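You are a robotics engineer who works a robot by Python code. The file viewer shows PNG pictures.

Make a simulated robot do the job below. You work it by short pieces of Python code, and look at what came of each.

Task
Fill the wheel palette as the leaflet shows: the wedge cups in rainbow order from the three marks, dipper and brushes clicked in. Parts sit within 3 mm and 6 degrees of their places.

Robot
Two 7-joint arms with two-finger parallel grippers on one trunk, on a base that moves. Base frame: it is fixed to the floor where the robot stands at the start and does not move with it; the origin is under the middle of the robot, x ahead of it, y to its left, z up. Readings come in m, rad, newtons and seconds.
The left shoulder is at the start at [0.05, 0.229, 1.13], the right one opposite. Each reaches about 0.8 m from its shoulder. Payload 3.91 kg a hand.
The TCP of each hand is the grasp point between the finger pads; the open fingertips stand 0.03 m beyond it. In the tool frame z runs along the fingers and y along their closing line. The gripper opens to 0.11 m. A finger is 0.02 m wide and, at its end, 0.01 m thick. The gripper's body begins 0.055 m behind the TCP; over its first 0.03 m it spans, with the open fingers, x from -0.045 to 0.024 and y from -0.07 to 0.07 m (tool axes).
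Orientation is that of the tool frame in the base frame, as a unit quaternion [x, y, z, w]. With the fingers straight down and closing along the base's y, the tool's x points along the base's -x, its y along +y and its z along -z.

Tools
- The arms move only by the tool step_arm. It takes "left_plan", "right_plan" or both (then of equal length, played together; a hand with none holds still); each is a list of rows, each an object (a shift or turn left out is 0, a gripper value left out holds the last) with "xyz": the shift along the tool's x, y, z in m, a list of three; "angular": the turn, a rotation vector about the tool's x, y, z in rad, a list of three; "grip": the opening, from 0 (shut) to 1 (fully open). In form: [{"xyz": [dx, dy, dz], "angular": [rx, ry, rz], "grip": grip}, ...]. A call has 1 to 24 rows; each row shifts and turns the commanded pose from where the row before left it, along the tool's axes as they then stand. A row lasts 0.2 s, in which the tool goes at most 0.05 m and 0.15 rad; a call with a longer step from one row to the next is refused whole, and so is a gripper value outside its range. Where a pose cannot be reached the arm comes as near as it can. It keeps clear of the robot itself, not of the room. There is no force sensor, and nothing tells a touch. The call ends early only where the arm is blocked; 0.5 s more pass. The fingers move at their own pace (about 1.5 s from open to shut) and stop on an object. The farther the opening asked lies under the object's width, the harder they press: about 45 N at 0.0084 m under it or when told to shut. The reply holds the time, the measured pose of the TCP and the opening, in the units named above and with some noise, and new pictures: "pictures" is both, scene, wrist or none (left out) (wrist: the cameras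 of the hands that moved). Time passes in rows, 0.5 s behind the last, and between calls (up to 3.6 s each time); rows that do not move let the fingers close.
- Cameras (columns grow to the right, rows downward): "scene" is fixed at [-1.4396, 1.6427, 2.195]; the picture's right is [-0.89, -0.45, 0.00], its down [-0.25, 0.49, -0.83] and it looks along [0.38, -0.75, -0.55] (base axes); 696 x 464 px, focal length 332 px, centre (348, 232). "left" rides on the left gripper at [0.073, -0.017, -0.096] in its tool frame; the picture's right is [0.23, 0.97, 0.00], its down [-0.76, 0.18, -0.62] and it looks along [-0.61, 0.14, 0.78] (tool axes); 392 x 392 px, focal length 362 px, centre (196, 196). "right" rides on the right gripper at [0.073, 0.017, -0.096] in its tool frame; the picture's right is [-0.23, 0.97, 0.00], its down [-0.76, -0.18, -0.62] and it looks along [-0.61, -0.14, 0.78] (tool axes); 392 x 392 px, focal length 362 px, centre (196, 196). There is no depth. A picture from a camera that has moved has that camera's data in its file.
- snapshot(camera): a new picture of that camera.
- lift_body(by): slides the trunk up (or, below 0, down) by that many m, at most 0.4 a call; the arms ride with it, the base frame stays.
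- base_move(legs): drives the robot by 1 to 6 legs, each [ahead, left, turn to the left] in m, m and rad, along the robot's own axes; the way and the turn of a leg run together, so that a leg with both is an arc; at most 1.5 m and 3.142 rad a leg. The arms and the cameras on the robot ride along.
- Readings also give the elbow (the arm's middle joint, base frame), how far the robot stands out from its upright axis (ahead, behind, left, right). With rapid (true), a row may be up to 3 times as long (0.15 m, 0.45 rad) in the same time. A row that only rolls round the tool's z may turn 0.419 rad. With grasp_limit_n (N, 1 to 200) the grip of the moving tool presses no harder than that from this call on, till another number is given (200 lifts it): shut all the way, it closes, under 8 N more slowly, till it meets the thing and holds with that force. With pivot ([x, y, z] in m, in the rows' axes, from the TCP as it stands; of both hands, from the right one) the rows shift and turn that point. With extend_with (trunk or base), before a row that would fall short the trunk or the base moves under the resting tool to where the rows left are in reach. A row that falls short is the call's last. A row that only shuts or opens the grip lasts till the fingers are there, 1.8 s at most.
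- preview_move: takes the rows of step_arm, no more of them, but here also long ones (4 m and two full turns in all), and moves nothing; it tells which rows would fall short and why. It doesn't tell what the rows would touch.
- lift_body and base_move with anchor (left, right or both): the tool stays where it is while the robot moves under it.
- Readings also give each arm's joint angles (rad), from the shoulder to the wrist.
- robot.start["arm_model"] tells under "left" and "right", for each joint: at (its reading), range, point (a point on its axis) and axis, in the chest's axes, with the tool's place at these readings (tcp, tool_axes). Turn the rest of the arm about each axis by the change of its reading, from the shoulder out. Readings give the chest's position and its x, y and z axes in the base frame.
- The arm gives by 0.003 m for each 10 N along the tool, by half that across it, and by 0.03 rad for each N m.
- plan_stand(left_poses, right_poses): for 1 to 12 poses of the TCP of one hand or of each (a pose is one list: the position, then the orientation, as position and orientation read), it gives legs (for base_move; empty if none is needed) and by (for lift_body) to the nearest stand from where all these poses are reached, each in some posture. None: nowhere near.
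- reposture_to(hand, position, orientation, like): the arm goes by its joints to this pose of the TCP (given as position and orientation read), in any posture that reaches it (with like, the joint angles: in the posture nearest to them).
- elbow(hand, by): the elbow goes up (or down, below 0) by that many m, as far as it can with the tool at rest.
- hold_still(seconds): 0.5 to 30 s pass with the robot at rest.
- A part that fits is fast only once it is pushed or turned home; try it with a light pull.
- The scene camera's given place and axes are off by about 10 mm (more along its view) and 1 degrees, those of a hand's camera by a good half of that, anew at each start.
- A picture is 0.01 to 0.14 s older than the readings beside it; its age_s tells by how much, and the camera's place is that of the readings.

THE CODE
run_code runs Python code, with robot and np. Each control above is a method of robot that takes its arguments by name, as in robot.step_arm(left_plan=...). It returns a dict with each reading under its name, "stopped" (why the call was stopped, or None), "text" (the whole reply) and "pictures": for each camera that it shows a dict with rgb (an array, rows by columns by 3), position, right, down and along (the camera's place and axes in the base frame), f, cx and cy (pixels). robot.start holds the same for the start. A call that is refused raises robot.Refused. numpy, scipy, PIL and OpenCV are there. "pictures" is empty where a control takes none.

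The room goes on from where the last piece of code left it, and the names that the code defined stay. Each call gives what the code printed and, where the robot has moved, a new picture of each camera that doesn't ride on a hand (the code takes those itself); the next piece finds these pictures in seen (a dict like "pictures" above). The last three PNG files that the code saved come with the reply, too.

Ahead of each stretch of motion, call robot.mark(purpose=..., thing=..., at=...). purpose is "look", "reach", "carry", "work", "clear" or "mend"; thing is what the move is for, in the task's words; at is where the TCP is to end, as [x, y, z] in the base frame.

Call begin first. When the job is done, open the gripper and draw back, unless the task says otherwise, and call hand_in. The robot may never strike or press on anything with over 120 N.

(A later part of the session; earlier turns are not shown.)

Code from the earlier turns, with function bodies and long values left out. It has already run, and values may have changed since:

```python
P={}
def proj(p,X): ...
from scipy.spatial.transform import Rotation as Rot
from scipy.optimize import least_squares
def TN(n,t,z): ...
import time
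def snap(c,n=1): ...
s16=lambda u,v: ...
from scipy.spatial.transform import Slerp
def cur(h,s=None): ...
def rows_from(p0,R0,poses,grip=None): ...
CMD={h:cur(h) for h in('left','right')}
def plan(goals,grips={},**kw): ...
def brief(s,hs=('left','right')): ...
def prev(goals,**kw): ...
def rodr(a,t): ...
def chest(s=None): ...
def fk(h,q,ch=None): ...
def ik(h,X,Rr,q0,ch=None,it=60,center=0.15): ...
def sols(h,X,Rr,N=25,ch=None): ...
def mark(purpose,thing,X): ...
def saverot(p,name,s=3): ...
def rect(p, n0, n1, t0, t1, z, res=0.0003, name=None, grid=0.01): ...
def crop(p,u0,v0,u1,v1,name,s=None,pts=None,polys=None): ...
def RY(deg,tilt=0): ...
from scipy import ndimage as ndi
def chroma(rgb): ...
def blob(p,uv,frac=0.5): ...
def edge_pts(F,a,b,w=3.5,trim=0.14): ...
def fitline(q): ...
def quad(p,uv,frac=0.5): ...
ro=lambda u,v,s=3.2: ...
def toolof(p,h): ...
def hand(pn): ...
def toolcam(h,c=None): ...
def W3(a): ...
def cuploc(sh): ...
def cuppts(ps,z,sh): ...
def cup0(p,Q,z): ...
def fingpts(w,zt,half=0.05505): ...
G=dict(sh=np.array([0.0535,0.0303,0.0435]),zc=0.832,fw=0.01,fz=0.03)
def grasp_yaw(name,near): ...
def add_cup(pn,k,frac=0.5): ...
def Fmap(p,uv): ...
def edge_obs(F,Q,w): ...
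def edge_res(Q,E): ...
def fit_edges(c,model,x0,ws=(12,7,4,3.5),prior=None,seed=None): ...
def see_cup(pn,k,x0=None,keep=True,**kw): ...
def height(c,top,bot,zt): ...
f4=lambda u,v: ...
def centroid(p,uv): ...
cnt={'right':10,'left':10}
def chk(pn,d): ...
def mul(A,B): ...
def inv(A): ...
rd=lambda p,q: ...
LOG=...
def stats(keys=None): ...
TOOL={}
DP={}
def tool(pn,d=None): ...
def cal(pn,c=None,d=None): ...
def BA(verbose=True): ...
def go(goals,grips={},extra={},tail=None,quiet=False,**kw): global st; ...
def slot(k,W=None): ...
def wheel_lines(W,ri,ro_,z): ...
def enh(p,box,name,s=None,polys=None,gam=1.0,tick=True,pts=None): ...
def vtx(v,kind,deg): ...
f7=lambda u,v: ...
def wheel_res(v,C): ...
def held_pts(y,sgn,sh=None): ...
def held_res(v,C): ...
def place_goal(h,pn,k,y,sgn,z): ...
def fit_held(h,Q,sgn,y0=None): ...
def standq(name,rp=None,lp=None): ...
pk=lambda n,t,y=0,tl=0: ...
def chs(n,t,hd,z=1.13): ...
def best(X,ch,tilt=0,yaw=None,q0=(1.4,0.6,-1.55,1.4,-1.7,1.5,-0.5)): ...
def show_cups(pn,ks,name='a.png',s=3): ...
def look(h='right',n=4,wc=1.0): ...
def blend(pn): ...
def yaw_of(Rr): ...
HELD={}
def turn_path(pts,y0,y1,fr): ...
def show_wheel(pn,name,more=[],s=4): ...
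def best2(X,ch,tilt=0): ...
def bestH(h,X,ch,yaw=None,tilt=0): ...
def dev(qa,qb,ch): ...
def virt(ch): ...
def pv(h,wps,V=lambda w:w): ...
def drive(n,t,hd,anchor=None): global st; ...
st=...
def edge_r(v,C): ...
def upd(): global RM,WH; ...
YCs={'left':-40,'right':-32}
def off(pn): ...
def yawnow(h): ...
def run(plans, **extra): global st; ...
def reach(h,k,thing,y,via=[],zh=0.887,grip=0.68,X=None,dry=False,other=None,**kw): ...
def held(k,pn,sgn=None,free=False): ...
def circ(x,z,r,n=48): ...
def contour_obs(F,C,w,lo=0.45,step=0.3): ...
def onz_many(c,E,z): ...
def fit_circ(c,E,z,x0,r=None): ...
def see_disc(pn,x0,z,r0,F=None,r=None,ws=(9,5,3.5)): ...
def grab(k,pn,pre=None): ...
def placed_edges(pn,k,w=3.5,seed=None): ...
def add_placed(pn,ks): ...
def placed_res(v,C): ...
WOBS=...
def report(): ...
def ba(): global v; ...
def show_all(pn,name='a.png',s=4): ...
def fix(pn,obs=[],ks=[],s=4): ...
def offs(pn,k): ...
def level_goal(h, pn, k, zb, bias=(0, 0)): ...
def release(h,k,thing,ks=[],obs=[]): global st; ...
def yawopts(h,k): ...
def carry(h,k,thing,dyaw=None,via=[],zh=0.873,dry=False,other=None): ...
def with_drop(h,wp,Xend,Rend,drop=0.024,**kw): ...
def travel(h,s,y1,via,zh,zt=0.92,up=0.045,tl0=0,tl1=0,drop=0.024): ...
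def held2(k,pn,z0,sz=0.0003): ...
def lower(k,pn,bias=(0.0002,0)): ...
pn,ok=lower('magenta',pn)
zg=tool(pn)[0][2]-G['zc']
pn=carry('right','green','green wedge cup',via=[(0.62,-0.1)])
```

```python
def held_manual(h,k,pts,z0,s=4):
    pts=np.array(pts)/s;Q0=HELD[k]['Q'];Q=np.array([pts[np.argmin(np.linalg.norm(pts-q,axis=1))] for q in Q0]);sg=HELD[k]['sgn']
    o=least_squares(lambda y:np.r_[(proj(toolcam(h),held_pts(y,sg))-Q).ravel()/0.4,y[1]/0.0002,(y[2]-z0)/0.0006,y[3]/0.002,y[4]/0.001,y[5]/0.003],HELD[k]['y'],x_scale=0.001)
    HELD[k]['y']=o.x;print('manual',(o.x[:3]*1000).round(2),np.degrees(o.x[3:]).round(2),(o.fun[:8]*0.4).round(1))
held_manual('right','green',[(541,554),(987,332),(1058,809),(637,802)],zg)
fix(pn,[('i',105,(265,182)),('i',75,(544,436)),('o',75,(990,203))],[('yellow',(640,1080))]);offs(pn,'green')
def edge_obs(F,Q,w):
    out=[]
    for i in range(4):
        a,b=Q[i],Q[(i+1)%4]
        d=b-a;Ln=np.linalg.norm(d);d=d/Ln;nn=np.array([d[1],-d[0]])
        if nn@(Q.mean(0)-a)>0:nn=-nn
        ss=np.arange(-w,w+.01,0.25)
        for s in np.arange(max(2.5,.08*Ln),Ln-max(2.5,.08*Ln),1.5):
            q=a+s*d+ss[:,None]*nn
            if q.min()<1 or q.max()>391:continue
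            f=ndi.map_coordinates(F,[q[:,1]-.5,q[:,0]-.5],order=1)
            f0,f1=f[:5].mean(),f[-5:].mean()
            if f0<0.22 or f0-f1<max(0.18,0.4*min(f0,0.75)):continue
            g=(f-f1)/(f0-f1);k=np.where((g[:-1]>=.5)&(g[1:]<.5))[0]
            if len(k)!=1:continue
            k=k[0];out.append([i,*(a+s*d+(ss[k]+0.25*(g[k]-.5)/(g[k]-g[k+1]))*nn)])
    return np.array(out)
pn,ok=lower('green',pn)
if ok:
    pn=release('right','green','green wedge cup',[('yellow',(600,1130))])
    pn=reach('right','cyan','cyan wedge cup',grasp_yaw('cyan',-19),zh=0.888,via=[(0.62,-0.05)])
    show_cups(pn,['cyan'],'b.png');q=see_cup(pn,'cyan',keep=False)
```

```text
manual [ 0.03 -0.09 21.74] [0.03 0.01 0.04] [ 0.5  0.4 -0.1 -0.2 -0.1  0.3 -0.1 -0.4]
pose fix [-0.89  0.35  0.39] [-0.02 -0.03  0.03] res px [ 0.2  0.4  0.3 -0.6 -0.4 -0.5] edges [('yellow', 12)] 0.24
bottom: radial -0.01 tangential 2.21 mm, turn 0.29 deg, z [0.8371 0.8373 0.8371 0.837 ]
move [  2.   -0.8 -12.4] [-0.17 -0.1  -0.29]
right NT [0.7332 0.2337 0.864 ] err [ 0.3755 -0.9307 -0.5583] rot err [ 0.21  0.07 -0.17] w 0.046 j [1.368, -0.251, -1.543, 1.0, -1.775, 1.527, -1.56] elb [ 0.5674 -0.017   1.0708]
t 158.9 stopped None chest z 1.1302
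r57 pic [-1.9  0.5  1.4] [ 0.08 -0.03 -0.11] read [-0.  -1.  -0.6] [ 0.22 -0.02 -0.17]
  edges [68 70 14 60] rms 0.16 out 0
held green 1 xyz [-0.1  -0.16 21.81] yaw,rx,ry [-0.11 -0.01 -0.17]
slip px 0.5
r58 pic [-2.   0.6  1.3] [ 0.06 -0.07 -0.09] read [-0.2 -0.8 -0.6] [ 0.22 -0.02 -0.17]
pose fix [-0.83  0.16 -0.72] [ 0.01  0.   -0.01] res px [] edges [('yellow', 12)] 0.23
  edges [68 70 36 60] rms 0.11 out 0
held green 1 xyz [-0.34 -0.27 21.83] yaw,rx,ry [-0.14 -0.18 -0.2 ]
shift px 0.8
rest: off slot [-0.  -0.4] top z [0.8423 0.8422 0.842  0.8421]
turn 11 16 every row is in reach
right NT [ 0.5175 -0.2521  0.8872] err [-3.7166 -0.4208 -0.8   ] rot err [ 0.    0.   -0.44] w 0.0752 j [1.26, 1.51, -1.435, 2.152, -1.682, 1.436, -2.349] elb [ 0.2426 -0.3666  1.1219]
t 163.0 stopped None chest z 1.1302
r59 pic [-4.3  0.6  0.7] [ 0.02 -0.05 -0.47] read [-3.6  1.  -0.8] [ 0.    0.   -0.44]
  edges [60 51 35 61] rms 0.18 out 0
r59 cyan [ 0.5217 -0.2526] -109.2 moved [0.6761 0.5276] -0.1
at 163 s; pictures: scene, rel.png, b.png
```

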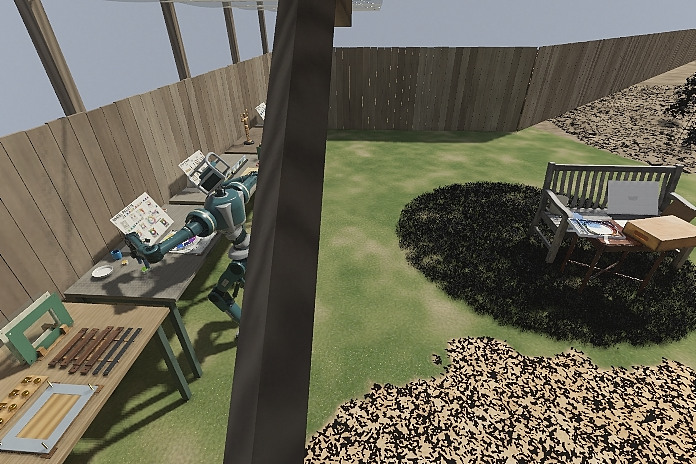

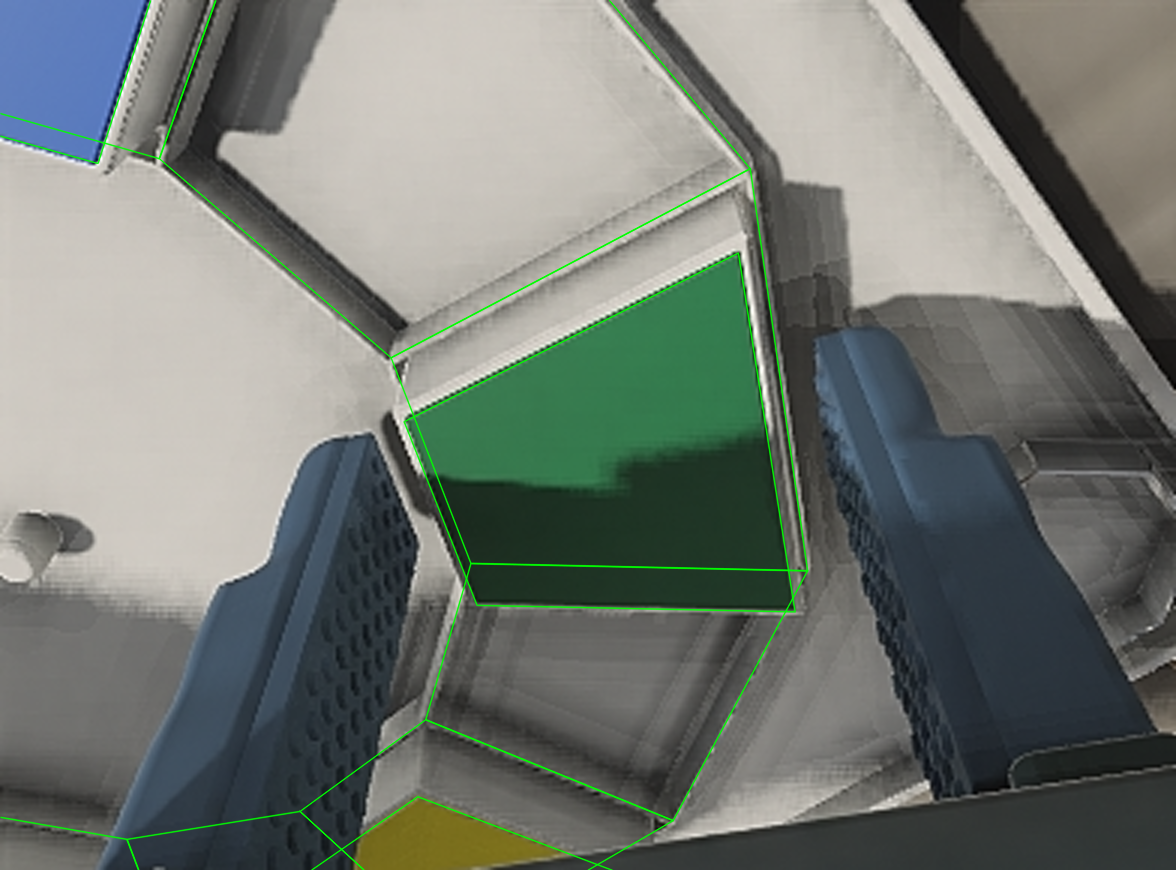

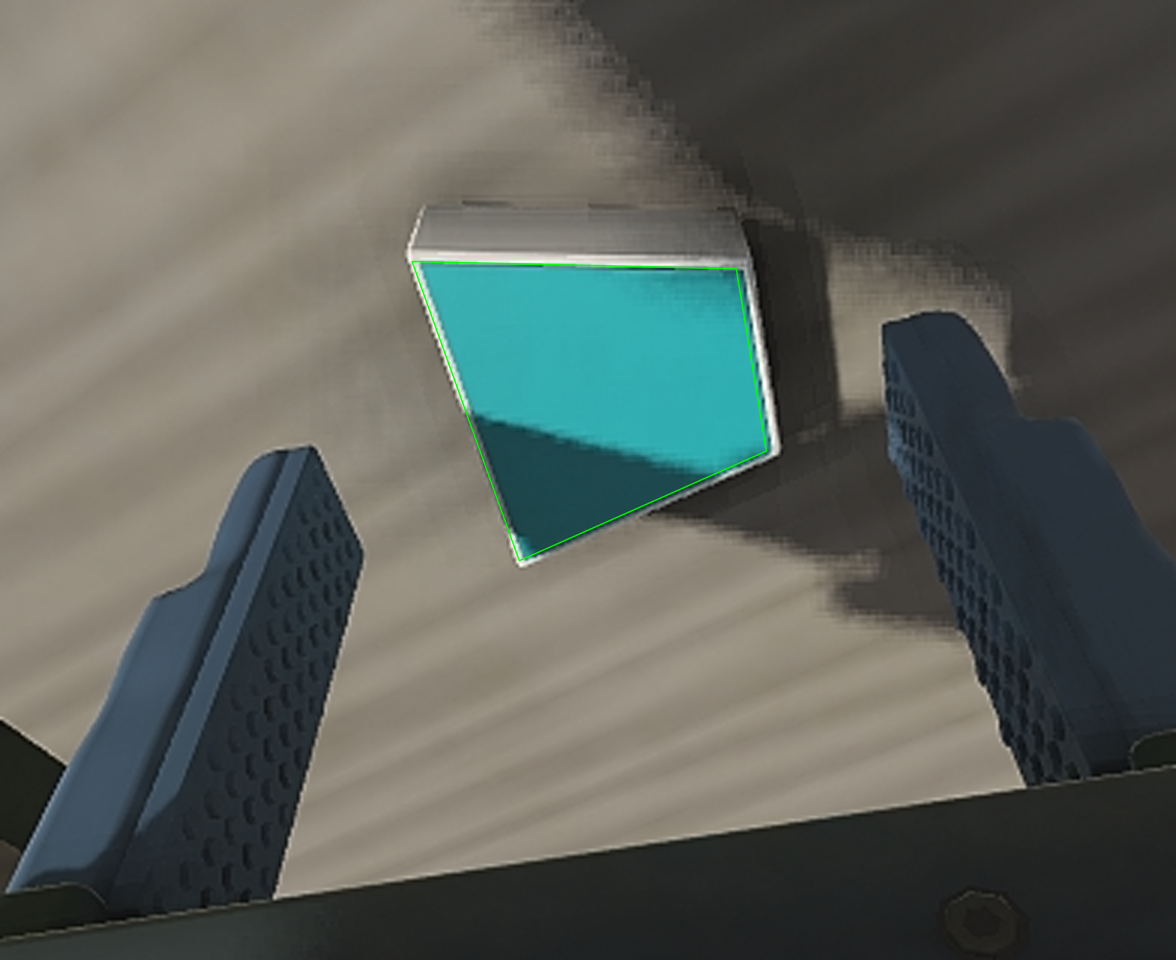

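```python
a=toolof(P[pn],'right');b=LOG[pn]['read']
CMD['right']=((a[0]+b[0])/2,Slerp([0,1],Rot.concatenate([a[1],b[1]]))(0.5));LOG[pn].pop('cmd');TOOL.pop(pn,None);q=see_cup(pn,'cyan',keep=False)
def look(h='right',n=4,wc=1.0):
    cnt[h]+=1;pn=h[0]+str(cnt[h]);P[pn]=snap(h,n);LOG[pn]=dict(cmd=CMD[h],read=cur(h),w=st[h+'_grip_width'],wc=wc);stats([pn])
    if wc==0:LOG[pn].pop('cmd');CMD[h]=blend(pn)
    elif wc<=1.5:
        b=blend(pn);CMD[h]=(b[0],Slerp([0,1],Rot.concatenate([CMD[h][1],b[1]]))(0.2))
    return pn
pn=grab('cyan',pn);zg=tool(pn)[0][2]-G['zc'];print('zg',zg)
pn=carry('right','cyan','cyan wedge cup',dyaw=-161,via=[(0.61,-0.02)],zh=0.874)
```

```text
edges [60 51 35 61] rms 0.19 out 0
r59 cyan [ 0.5204 -0.2524] -109.3 moved [-1.3157  0.276 ] -0.1
right NT [ 0.5224 -0.2536  0.8597] err [ 2.284  -0.4145  0.2   ] rot err [-0.    0.11  0.36] w 0.0461 j [1.203, 1.478, -1.468, 2.115, -1.738, 1.365, -2.353] elb [ 0.2485 -0.3663  1.1154]
t 165.9 stopped None chest z 1.1302
r60 pic [ 0.6 -1.6  0.7] [-0.02 -0.04  0.22] read [ 1.9 -1.3  0.2] [0.04 0.11 0.36]
  edges [36 59 38 73] rms 0.18 out 1
held cyan -1 xyz [ 1.13 -0.29 20.48] yaw,rx,ry [-0.21  0.   -0.87]
zg 0.02072570494161141
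turn -161 25 every row is in reach
right NT [0.6837 0.247  0.8742] err [-2.0912 -0.447  -0.4799] rot err [-0.22 -0.05  0.35] w 0.0461 j [1.314, -0.211, -1.491, 1.232, -1.854, 1.614, 1.222] elb [ 0.5685 -0.0289  1.0579]
t 171.9 stopped None chest z 1.1312
r61 pic [-2.8  1.3 -0.8] [-0.18  0.02  0.34] read [-2.1  0.4 -0.5] [-0.22  0.05  0.35]
  edges [67 58 14 73] rms 0.18 out 2
held cyan -1 xyz [ 1.45 -0.12 20.51] yaw,rx,ry [-0.18 -0.    0.12]
moved in the hand by px 1.3538487386474856
at 172 s; pictures: scene, a.png, b.png
```

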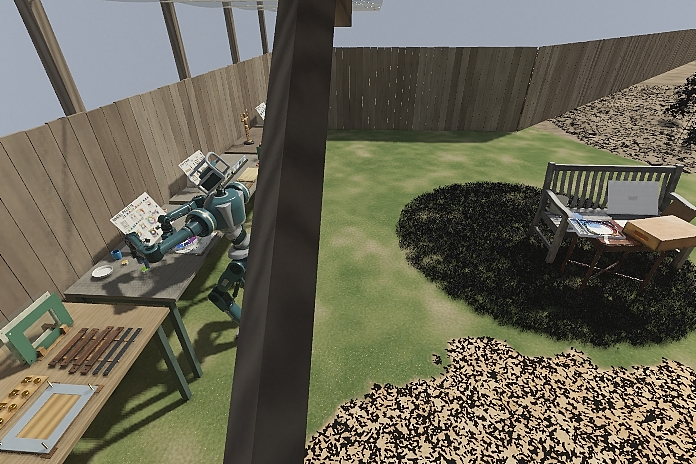

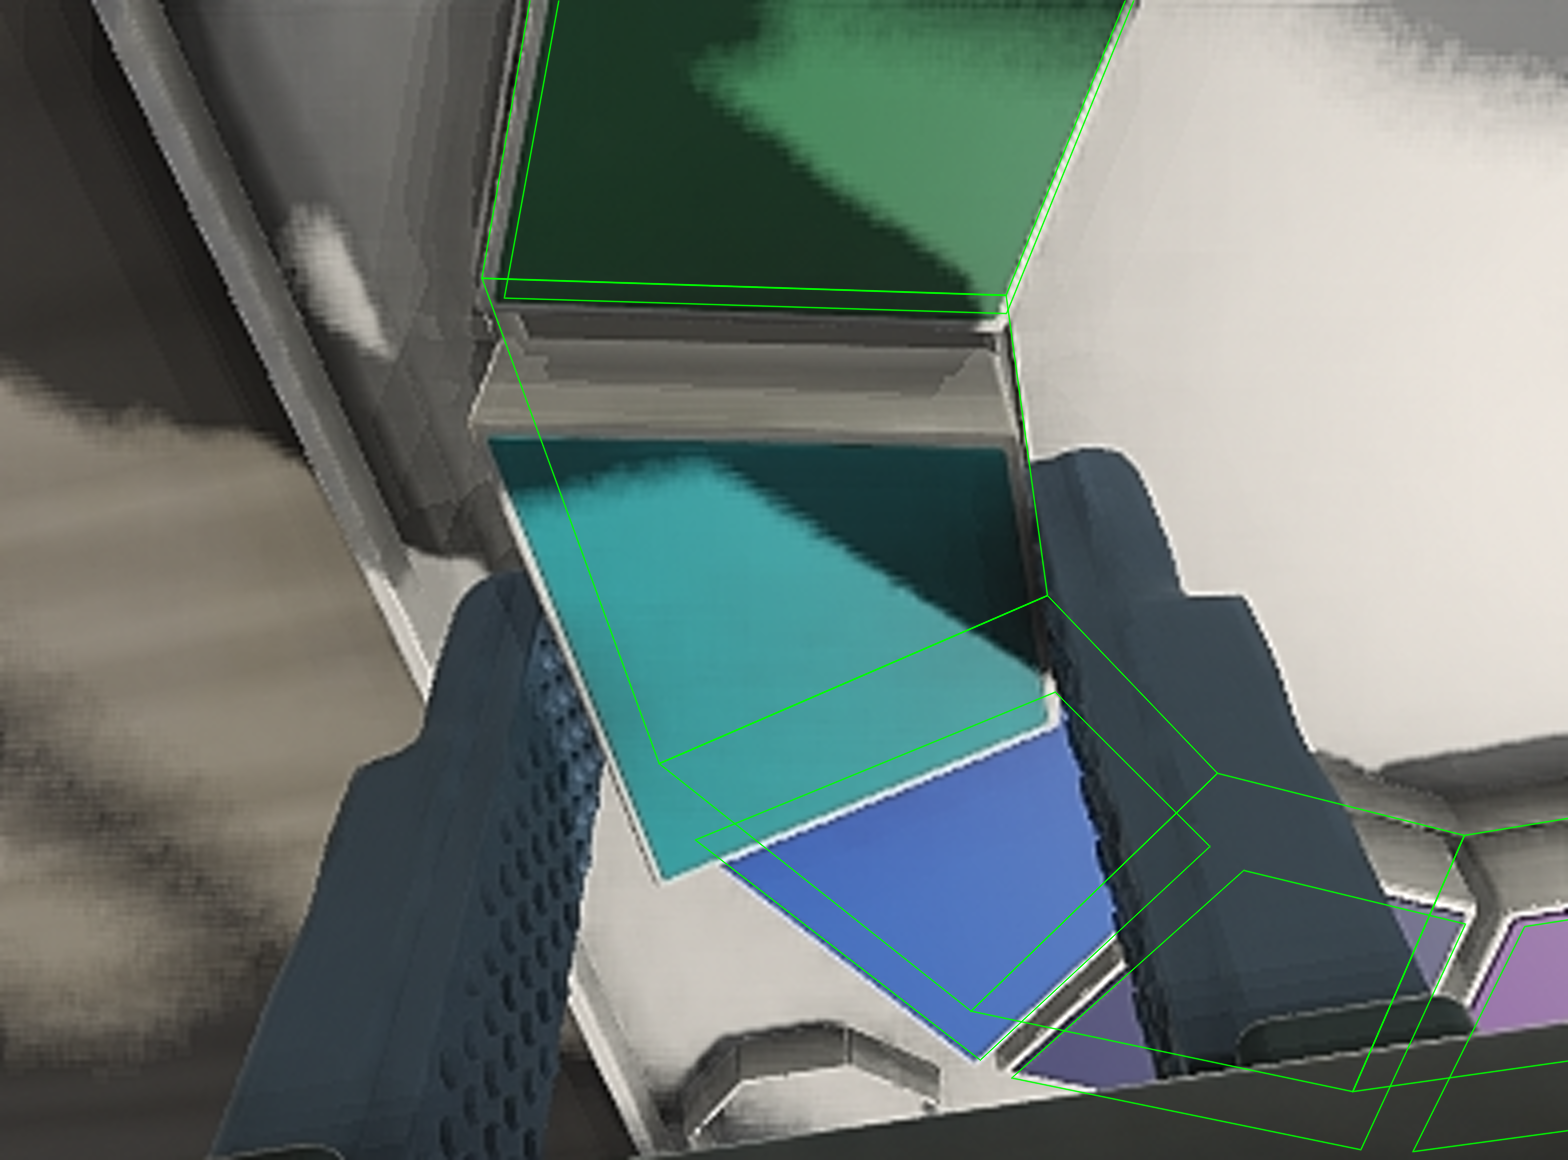

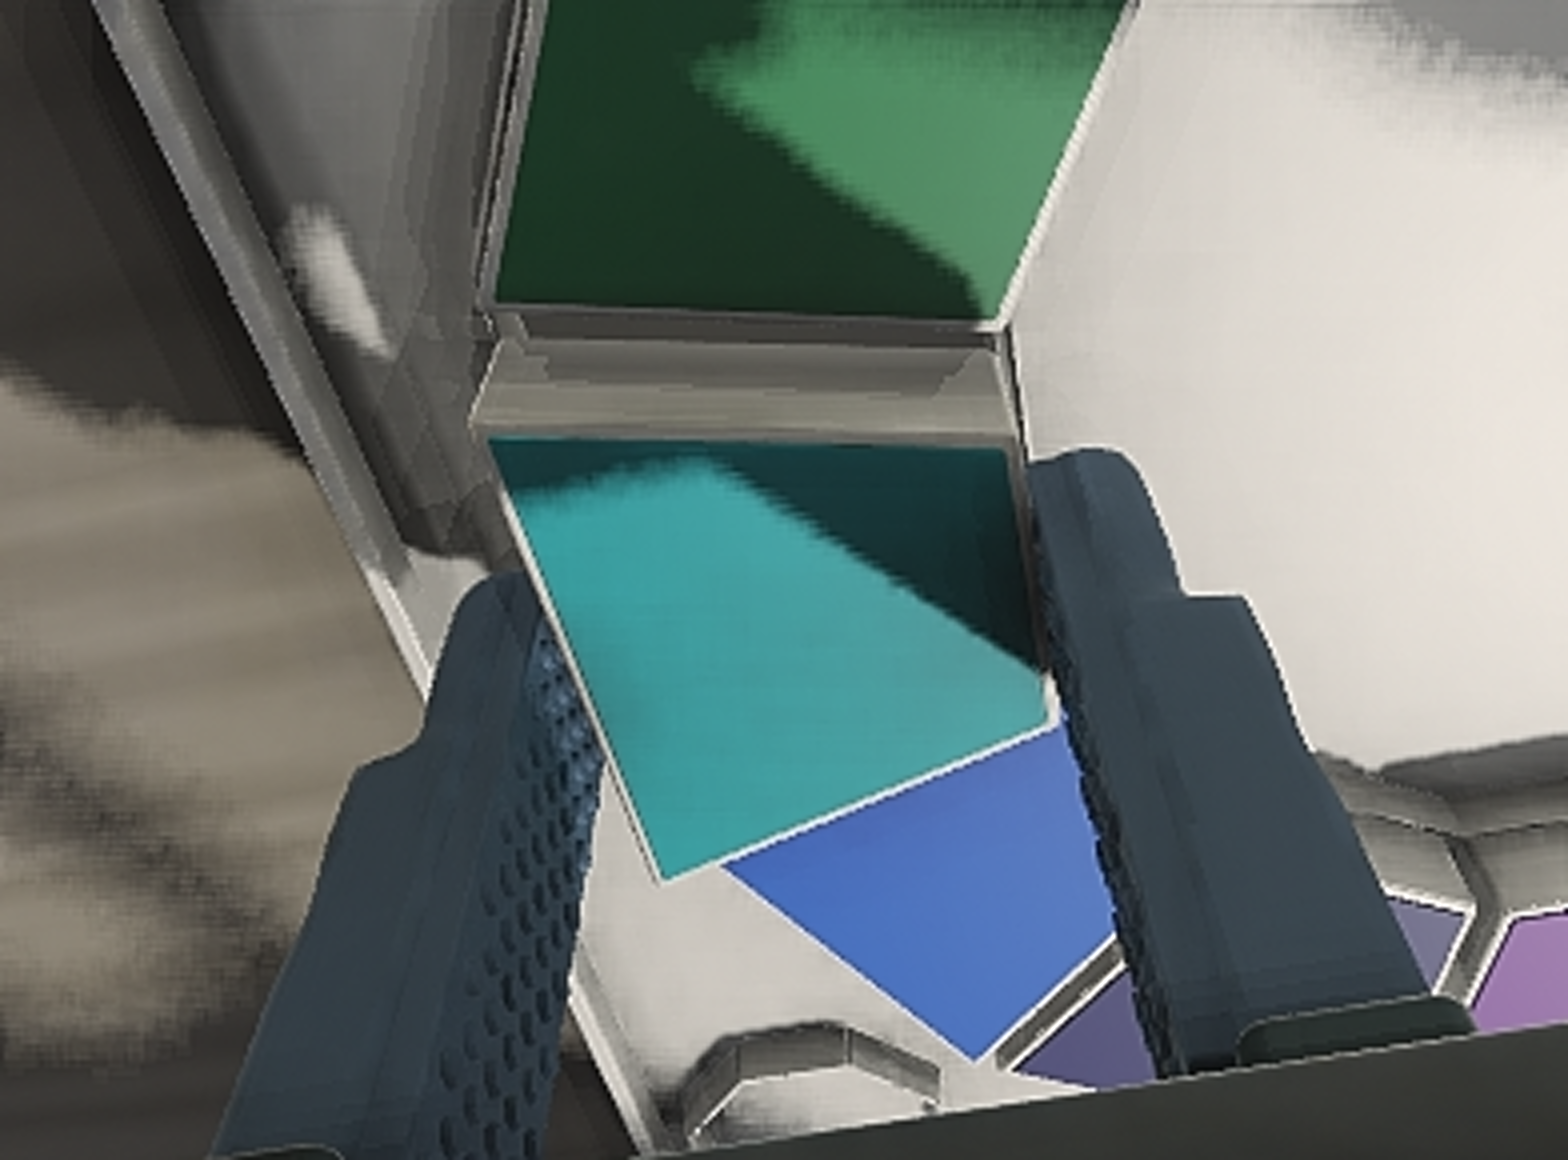

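```python
f4=lambda u,v:(u/4,v/4);f3=lambda u,v:(u/3,v/3)
WOBS+=[('l24','i',165,np.array(f3(347,259))),('l24','o',165,np.array(f3(772,243))),('r58','i',105,np.array(f3(161,160))),('r58','i',75,np.array(f3(394,359))),('r58','o',75,np.array(f3(752,173))),('r61','i',165,np.array(f4(1456,834)))]
WOBS+=[('r48','o',-135,np.array(f3(740,815))),('r48','o',165,np.array(f3(355,266)))]
for it in range(2):
    def placed_edges(pn,k,w=6 if it==0 else 3.5,seed=None,_f=globals().get('_pe0',placed_edges)):return _f(pn,k,w,seed)
    if '_pe0' not in globals():_pe0=placed_edges.__defaults__[-1]
    add_placed('l24',['navy',('blue',f3(400,760))]);add_placed('r58',['green',('blue',f3(60,60)),('yellow',f3(430,850))])
    add_placed('r48',['purple']);add_placed('r53',['magenta',('red',f3(720,690)),('purple',f3(550,100))])
    add_placed('r61',[('green',f4(900,100)),('blue',f4(950,900)),('navy',f4(1110,1040)),('purple',f4(1540,970))])
    if it==0:
        for p_ in('l24','r58','r48','r53','r61'):DP.setdefault(p_,np.zeros(6))
    t0=time.time();ba();print(time.time()-t0)
placed_edges=_pe0
held('cyan','r61');offs('r61','cyan');show_all('r61')
```

```text
l24 navy [6 6 6 6]; l24 blue [6 6 6 6]; 
r58 green [6 6 6 6]; r58 blue [0 0 6 6]; r58 yellow [0 6 6 0]; 
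r48 purple [6 6 6 6]; 
r53 magenta [6 6 6 6]; r53 red [6 6 6 6]; r53 purple [6 6 6 0]; 
r61 green [6 6 6 0]; r61 blue [6 6 0 0]; r61 navy [6 6 6 6]; r61 purple [0 0 0 6]; 
left [ 1.  10.2  0.1  6.7  6.4  1.3] +- [0.3 0.4 0.7 2.  1.6 1.4]
right [ 3.4 -1.  -1.1  2.9 -8.5  5. ] +- [0.2 0.2 0.7 1.1 0.9 1.2]
zc [0.8387] [0.78]
wh [0.6871 0.1564 0.0016] [0.16 0.16 1.16]
zw [0.8292] [0.74]
zp [0.8424] [0.74]
dl16:1.8 r16o165:2.0 r42o-75:2.5 r42o-45:2.6 r42i15:1.6 r36o-75:1.8 r41o-45:1.9 l24i165:3.6 r58i105:1.6 r48o-135:1.6
q_verm [-0.6 -0.2] mm -0.1 deg
q_amber [0.6 0.2] mm -0.0 deg
q_yellow [-0.1 -0.6] mm 0.2 deg
q_red [-0.3 -0.4] mm -0.3 deg
q_orange [0. 0.] mm 0.0 deg
q_blue [-0.6 -0.1] mm -0.3 deg
q_navy [ 0.5 -0.2] mm -0.1 deg
q_purple [-0.2  0.3] mm 0.1 deg
q_magenta [-0.5 -0.8] mm 0.1 deg
q_green [-0.6  0. ] mm -0.1 deg
36.46892428398132
l24 navy [6 6 6 6]; l24 blue [6 6 6 6]; 
r58 green [6 6 6 6]; r58 blue [0 0 6 6]; r58 yellow [0 6 6 0]; 
r48 purple [6 6 6 6]; 
r53 magenta [6 6 6 6]; r53 red [6 6 6 6]; r53 purple [6 6 6 0]; 
r61 green [6 6 6 0]; r61 blue [6 6 0 0]; r61 navy [6 6 6 6]; r61 purple [0 0 0 6]; 
left [ 1.1 10.3  0.1  7.3  6.4  1.3] +- [0.3 0.4 0.7 2.  1.6 1.4]
right [ 3.4 -1.  -1.1  2.9 -8.5  5. ] +- [0.2 0.2 0.7 1.1 0.9 1.2]
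zc [0.8387] [0.78]
wh [0.6871 0.1564 0.0016] [0.16 0.16 1.16]
zw [0.8292] [0.74]
zp [0.8424] [0.74]
dl16:1.8 r16o165:2.0 r42o-75:2.5 r42o-45:2.6 r42i15:1.6 r36o-75:1.8 r41o-45:1.9 l24i165:3.6 r58i105:1.6 r48o-135:1.6
q_verm [-0.6 -0.2] mm -0.1 deg
q_amber [0.6 0.2] mm -0.0 deg
q_yellow [-0.1 -0.6] mm 0.2 deg
q_red [-0.3 -0.4] mm -0.3 deg
q_orange [ 0. -0.] mm 0.0 deg
q_blue [-0.6 -0. ] mm -0.3 deg
q_navy [ 0.5 -0.2] mm -0.1 deg
q_purple [-0.2  0.3] mm 0.1 deg
q_magenta [-0.5 -0.8] mm 0.1 deg
q_green [-0.6  0. ] mm -0.2 deg
20.132638692855835
  edges [67 58 14 73] rms 0.19 out 2
held cyan -1 xyz [ 1.42 -0.14 20.8 ] yaw,rx,ry [-0.17 -0.    0.08]
bottom: radial -0.28 tangential 1.67 mm, turn 0.52 deg, z [0.8349 0.8349 0.8351 0.8351]
at 172 s; pictures: a.png
```

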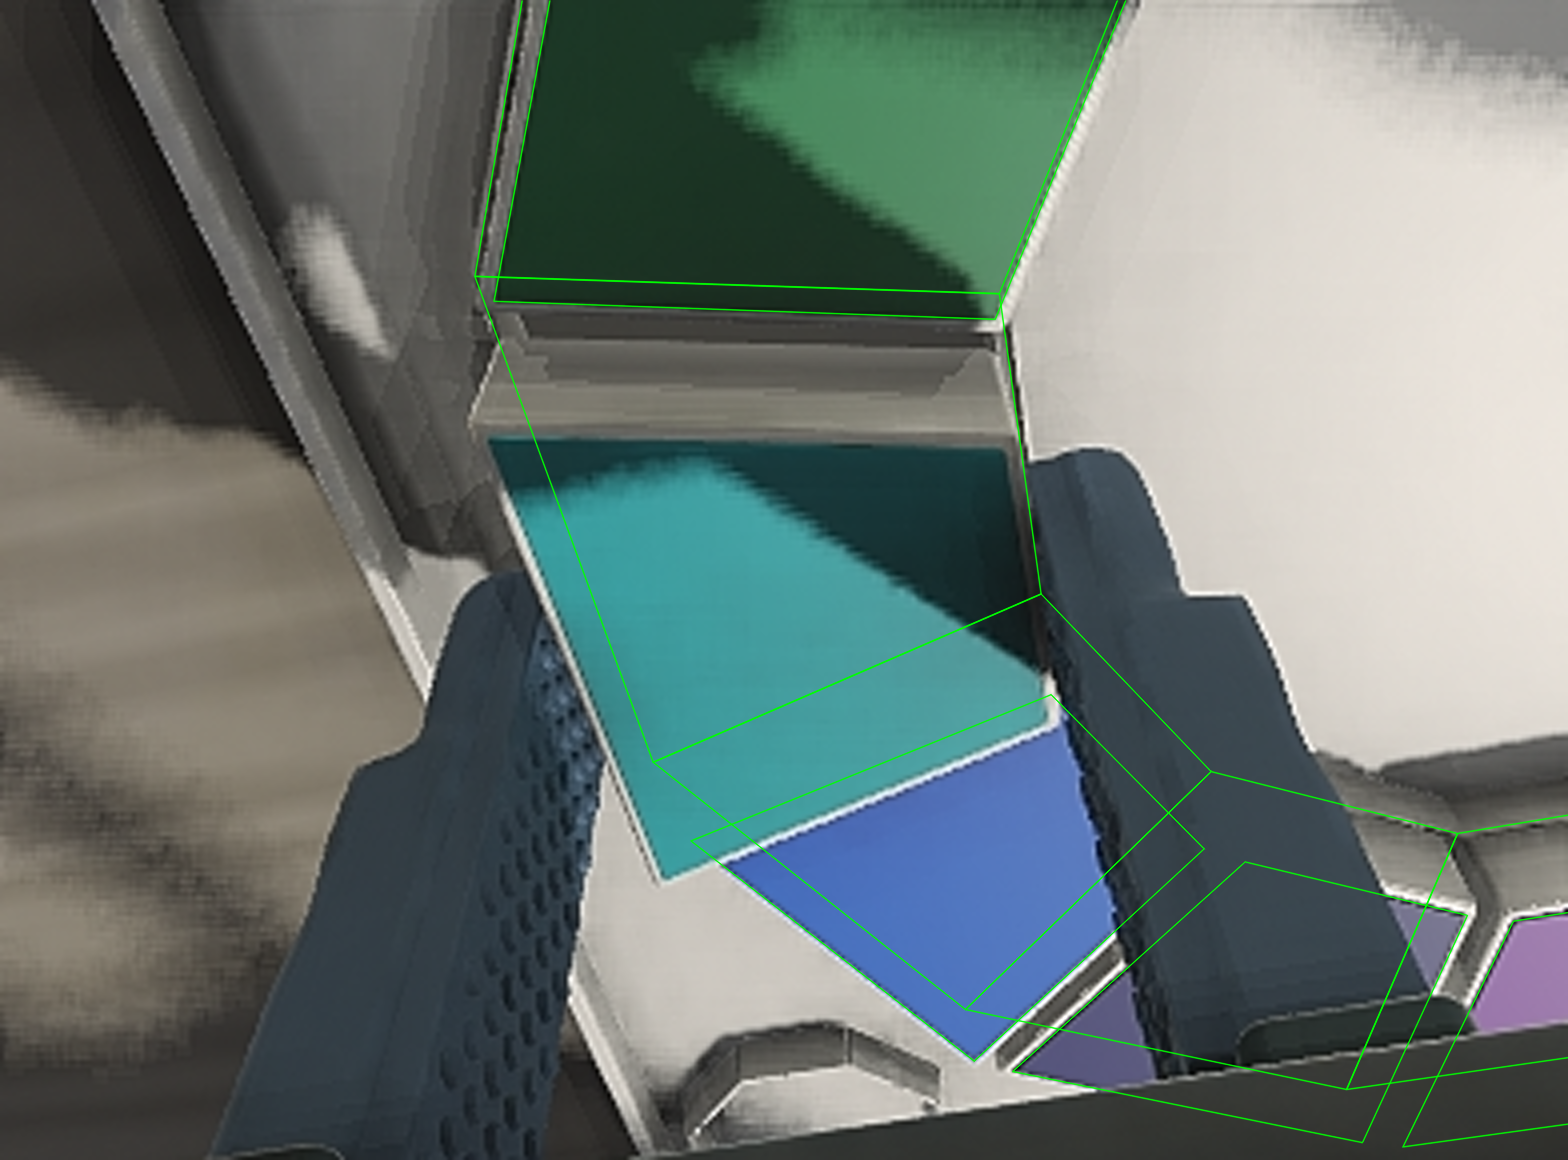

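```python
pn,ok=lower('cyan','r61')
if ok:
    pn=release('right','cyan','cyan wedge cup',[('green',(900,100)),('blue',(950,1000))])
    Xc,Rc=CMD['right']
    wp=[(Xc+[0,0,0.06],Rc),(TN(0.64,0.10,0.96),RY(-160)),(TN(0.60,-0.08,0.98),RY(-130))]
    pl=plan({'right':wp})['right_plan'];print(robot.preview_move(right_plan=pl)['text'])
```

```text
move [  1.7   0.3 -10.3] [ 0.24  0.04 -0.52]
right NT [0.6869 0.2471 0.865 ] err [1.1487 0.008  1.0614] rot err [-0.01  0.12  0.37] w 0.0461 j [1.3, -0.213, -1.499, 1.213, -1.862, 1.593, 1.218] elb [ 0.565  -0.0279  1.0529]
t 172.9 stopped None chest z 1.1312
r62 pic [-0.5  0.9  2.5] [0.05 0.2  0.32] read [ 1.1 -0.4  1.1] [0.04 0.12 0.37]
  edges [67 59 39 73] rms 0.13 out 0
held cyan -1 xyz [ 1.29 -0.1  20.69] yaw,rx,ry [-0.26 -0.01 -0.26]
slip px 0.7
r63 pic [-0.6  1.   2.6] [0.06 0.19 0.33] read [ 1.  -0.3  1.1] [0.04 0.12 0.37]
pose fix [ 0.3  -0.5   0.48] [-0.02  0.03  0.08] res px [] edges [('green', 18), ('blue', 24)] 0.2
  edges [67 58 39 72] rms 0.20 out 0
held cyan -1 xyz [ 1.18  0.04 23.03] yaw,rx,ry [-0.21 -0.23  0.14]
shift px 3.9
rest: off slot [0.4 0.3] top z [0.8422 0.8421 0.8421 0.8421]
every row is in reach
at 174 s; pictures: scene, rel.png
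```

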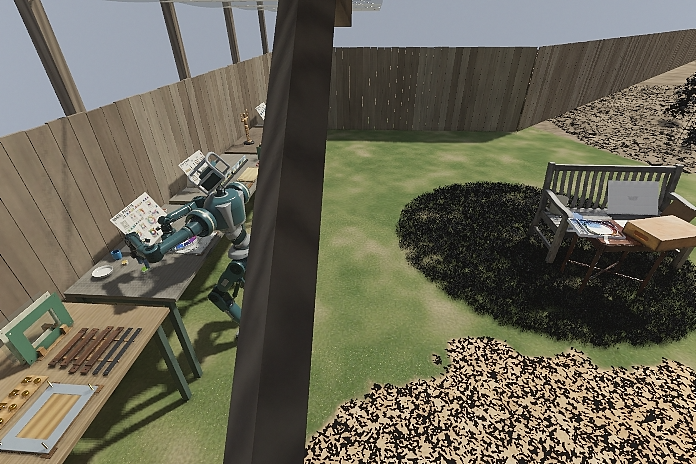

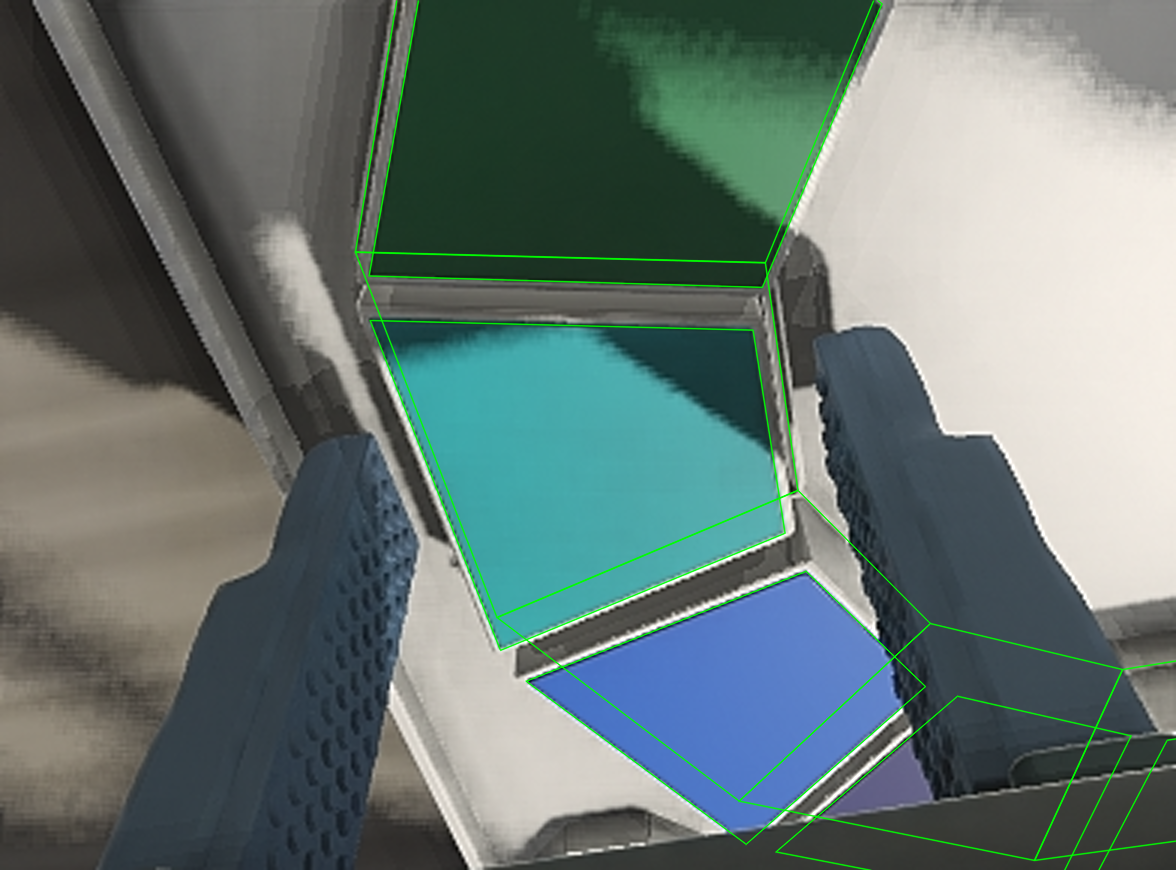

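```python
mark('clear','cyan wedge cup',TN(0.63,-0.13,0.97))
go({'right':[(Xc+[0,0,0.055],Rc),(TN(0.585,0.15,0.955),RY(-172))]})
ptray=look('right',n=10);crop(P[ptray],0,0,392,310,'a.png',4)
go({'right':[(TN(0.63,-0.13,0.97),RY(-90))]});YCs['right']=-90
pbr=look('right',n=8);crop(P[pbr],0,0,392,310,'b.png',4)
rect(cal(ptray),0.44,0.62,0.0,0.31,0.83,res=0.0002,name='c.png');
```

```text
right NT [0.587  0.1472 0.9559] err [ 2.9191 -1.8561  0.9   ] rot err [-0.08 -0.14  0.1 ] w 0.0579 j [1.491, 0.175, -1.452, 1.93, -1.611, 1.698, 1.41] elb [ 0.5644 -0.1479  1.1075]
t 175.6 stopped None chest z 1.1308
r64 pic [0.8 0.2 1.6] [-0.02 -0.07  0.03] read [ 2.  -2.8  0.9] [-0.13 -0.1   0.1 ]
right NT [ 0.6312 -0.129   0.969 ] err [ 0.741   1.3582 -1.    ] rot err [0.03 0.25 0.09] w 0.0579 j [1.468, 0.949, -1.351, 1.951, -1.573, 1.719, -0.773] elb [ 0.41   -0.3306  1.115 ]
t 178.4 stopped None chest z 1.1307
r65 pic [-0.  -0.2  0.3] [0.2  0.15 0.08] read [ 1.2  1.  -1. ] [0.13 0.22 0.09]
at 178 s; pictures: scene, a.png, b.png, c.png
```

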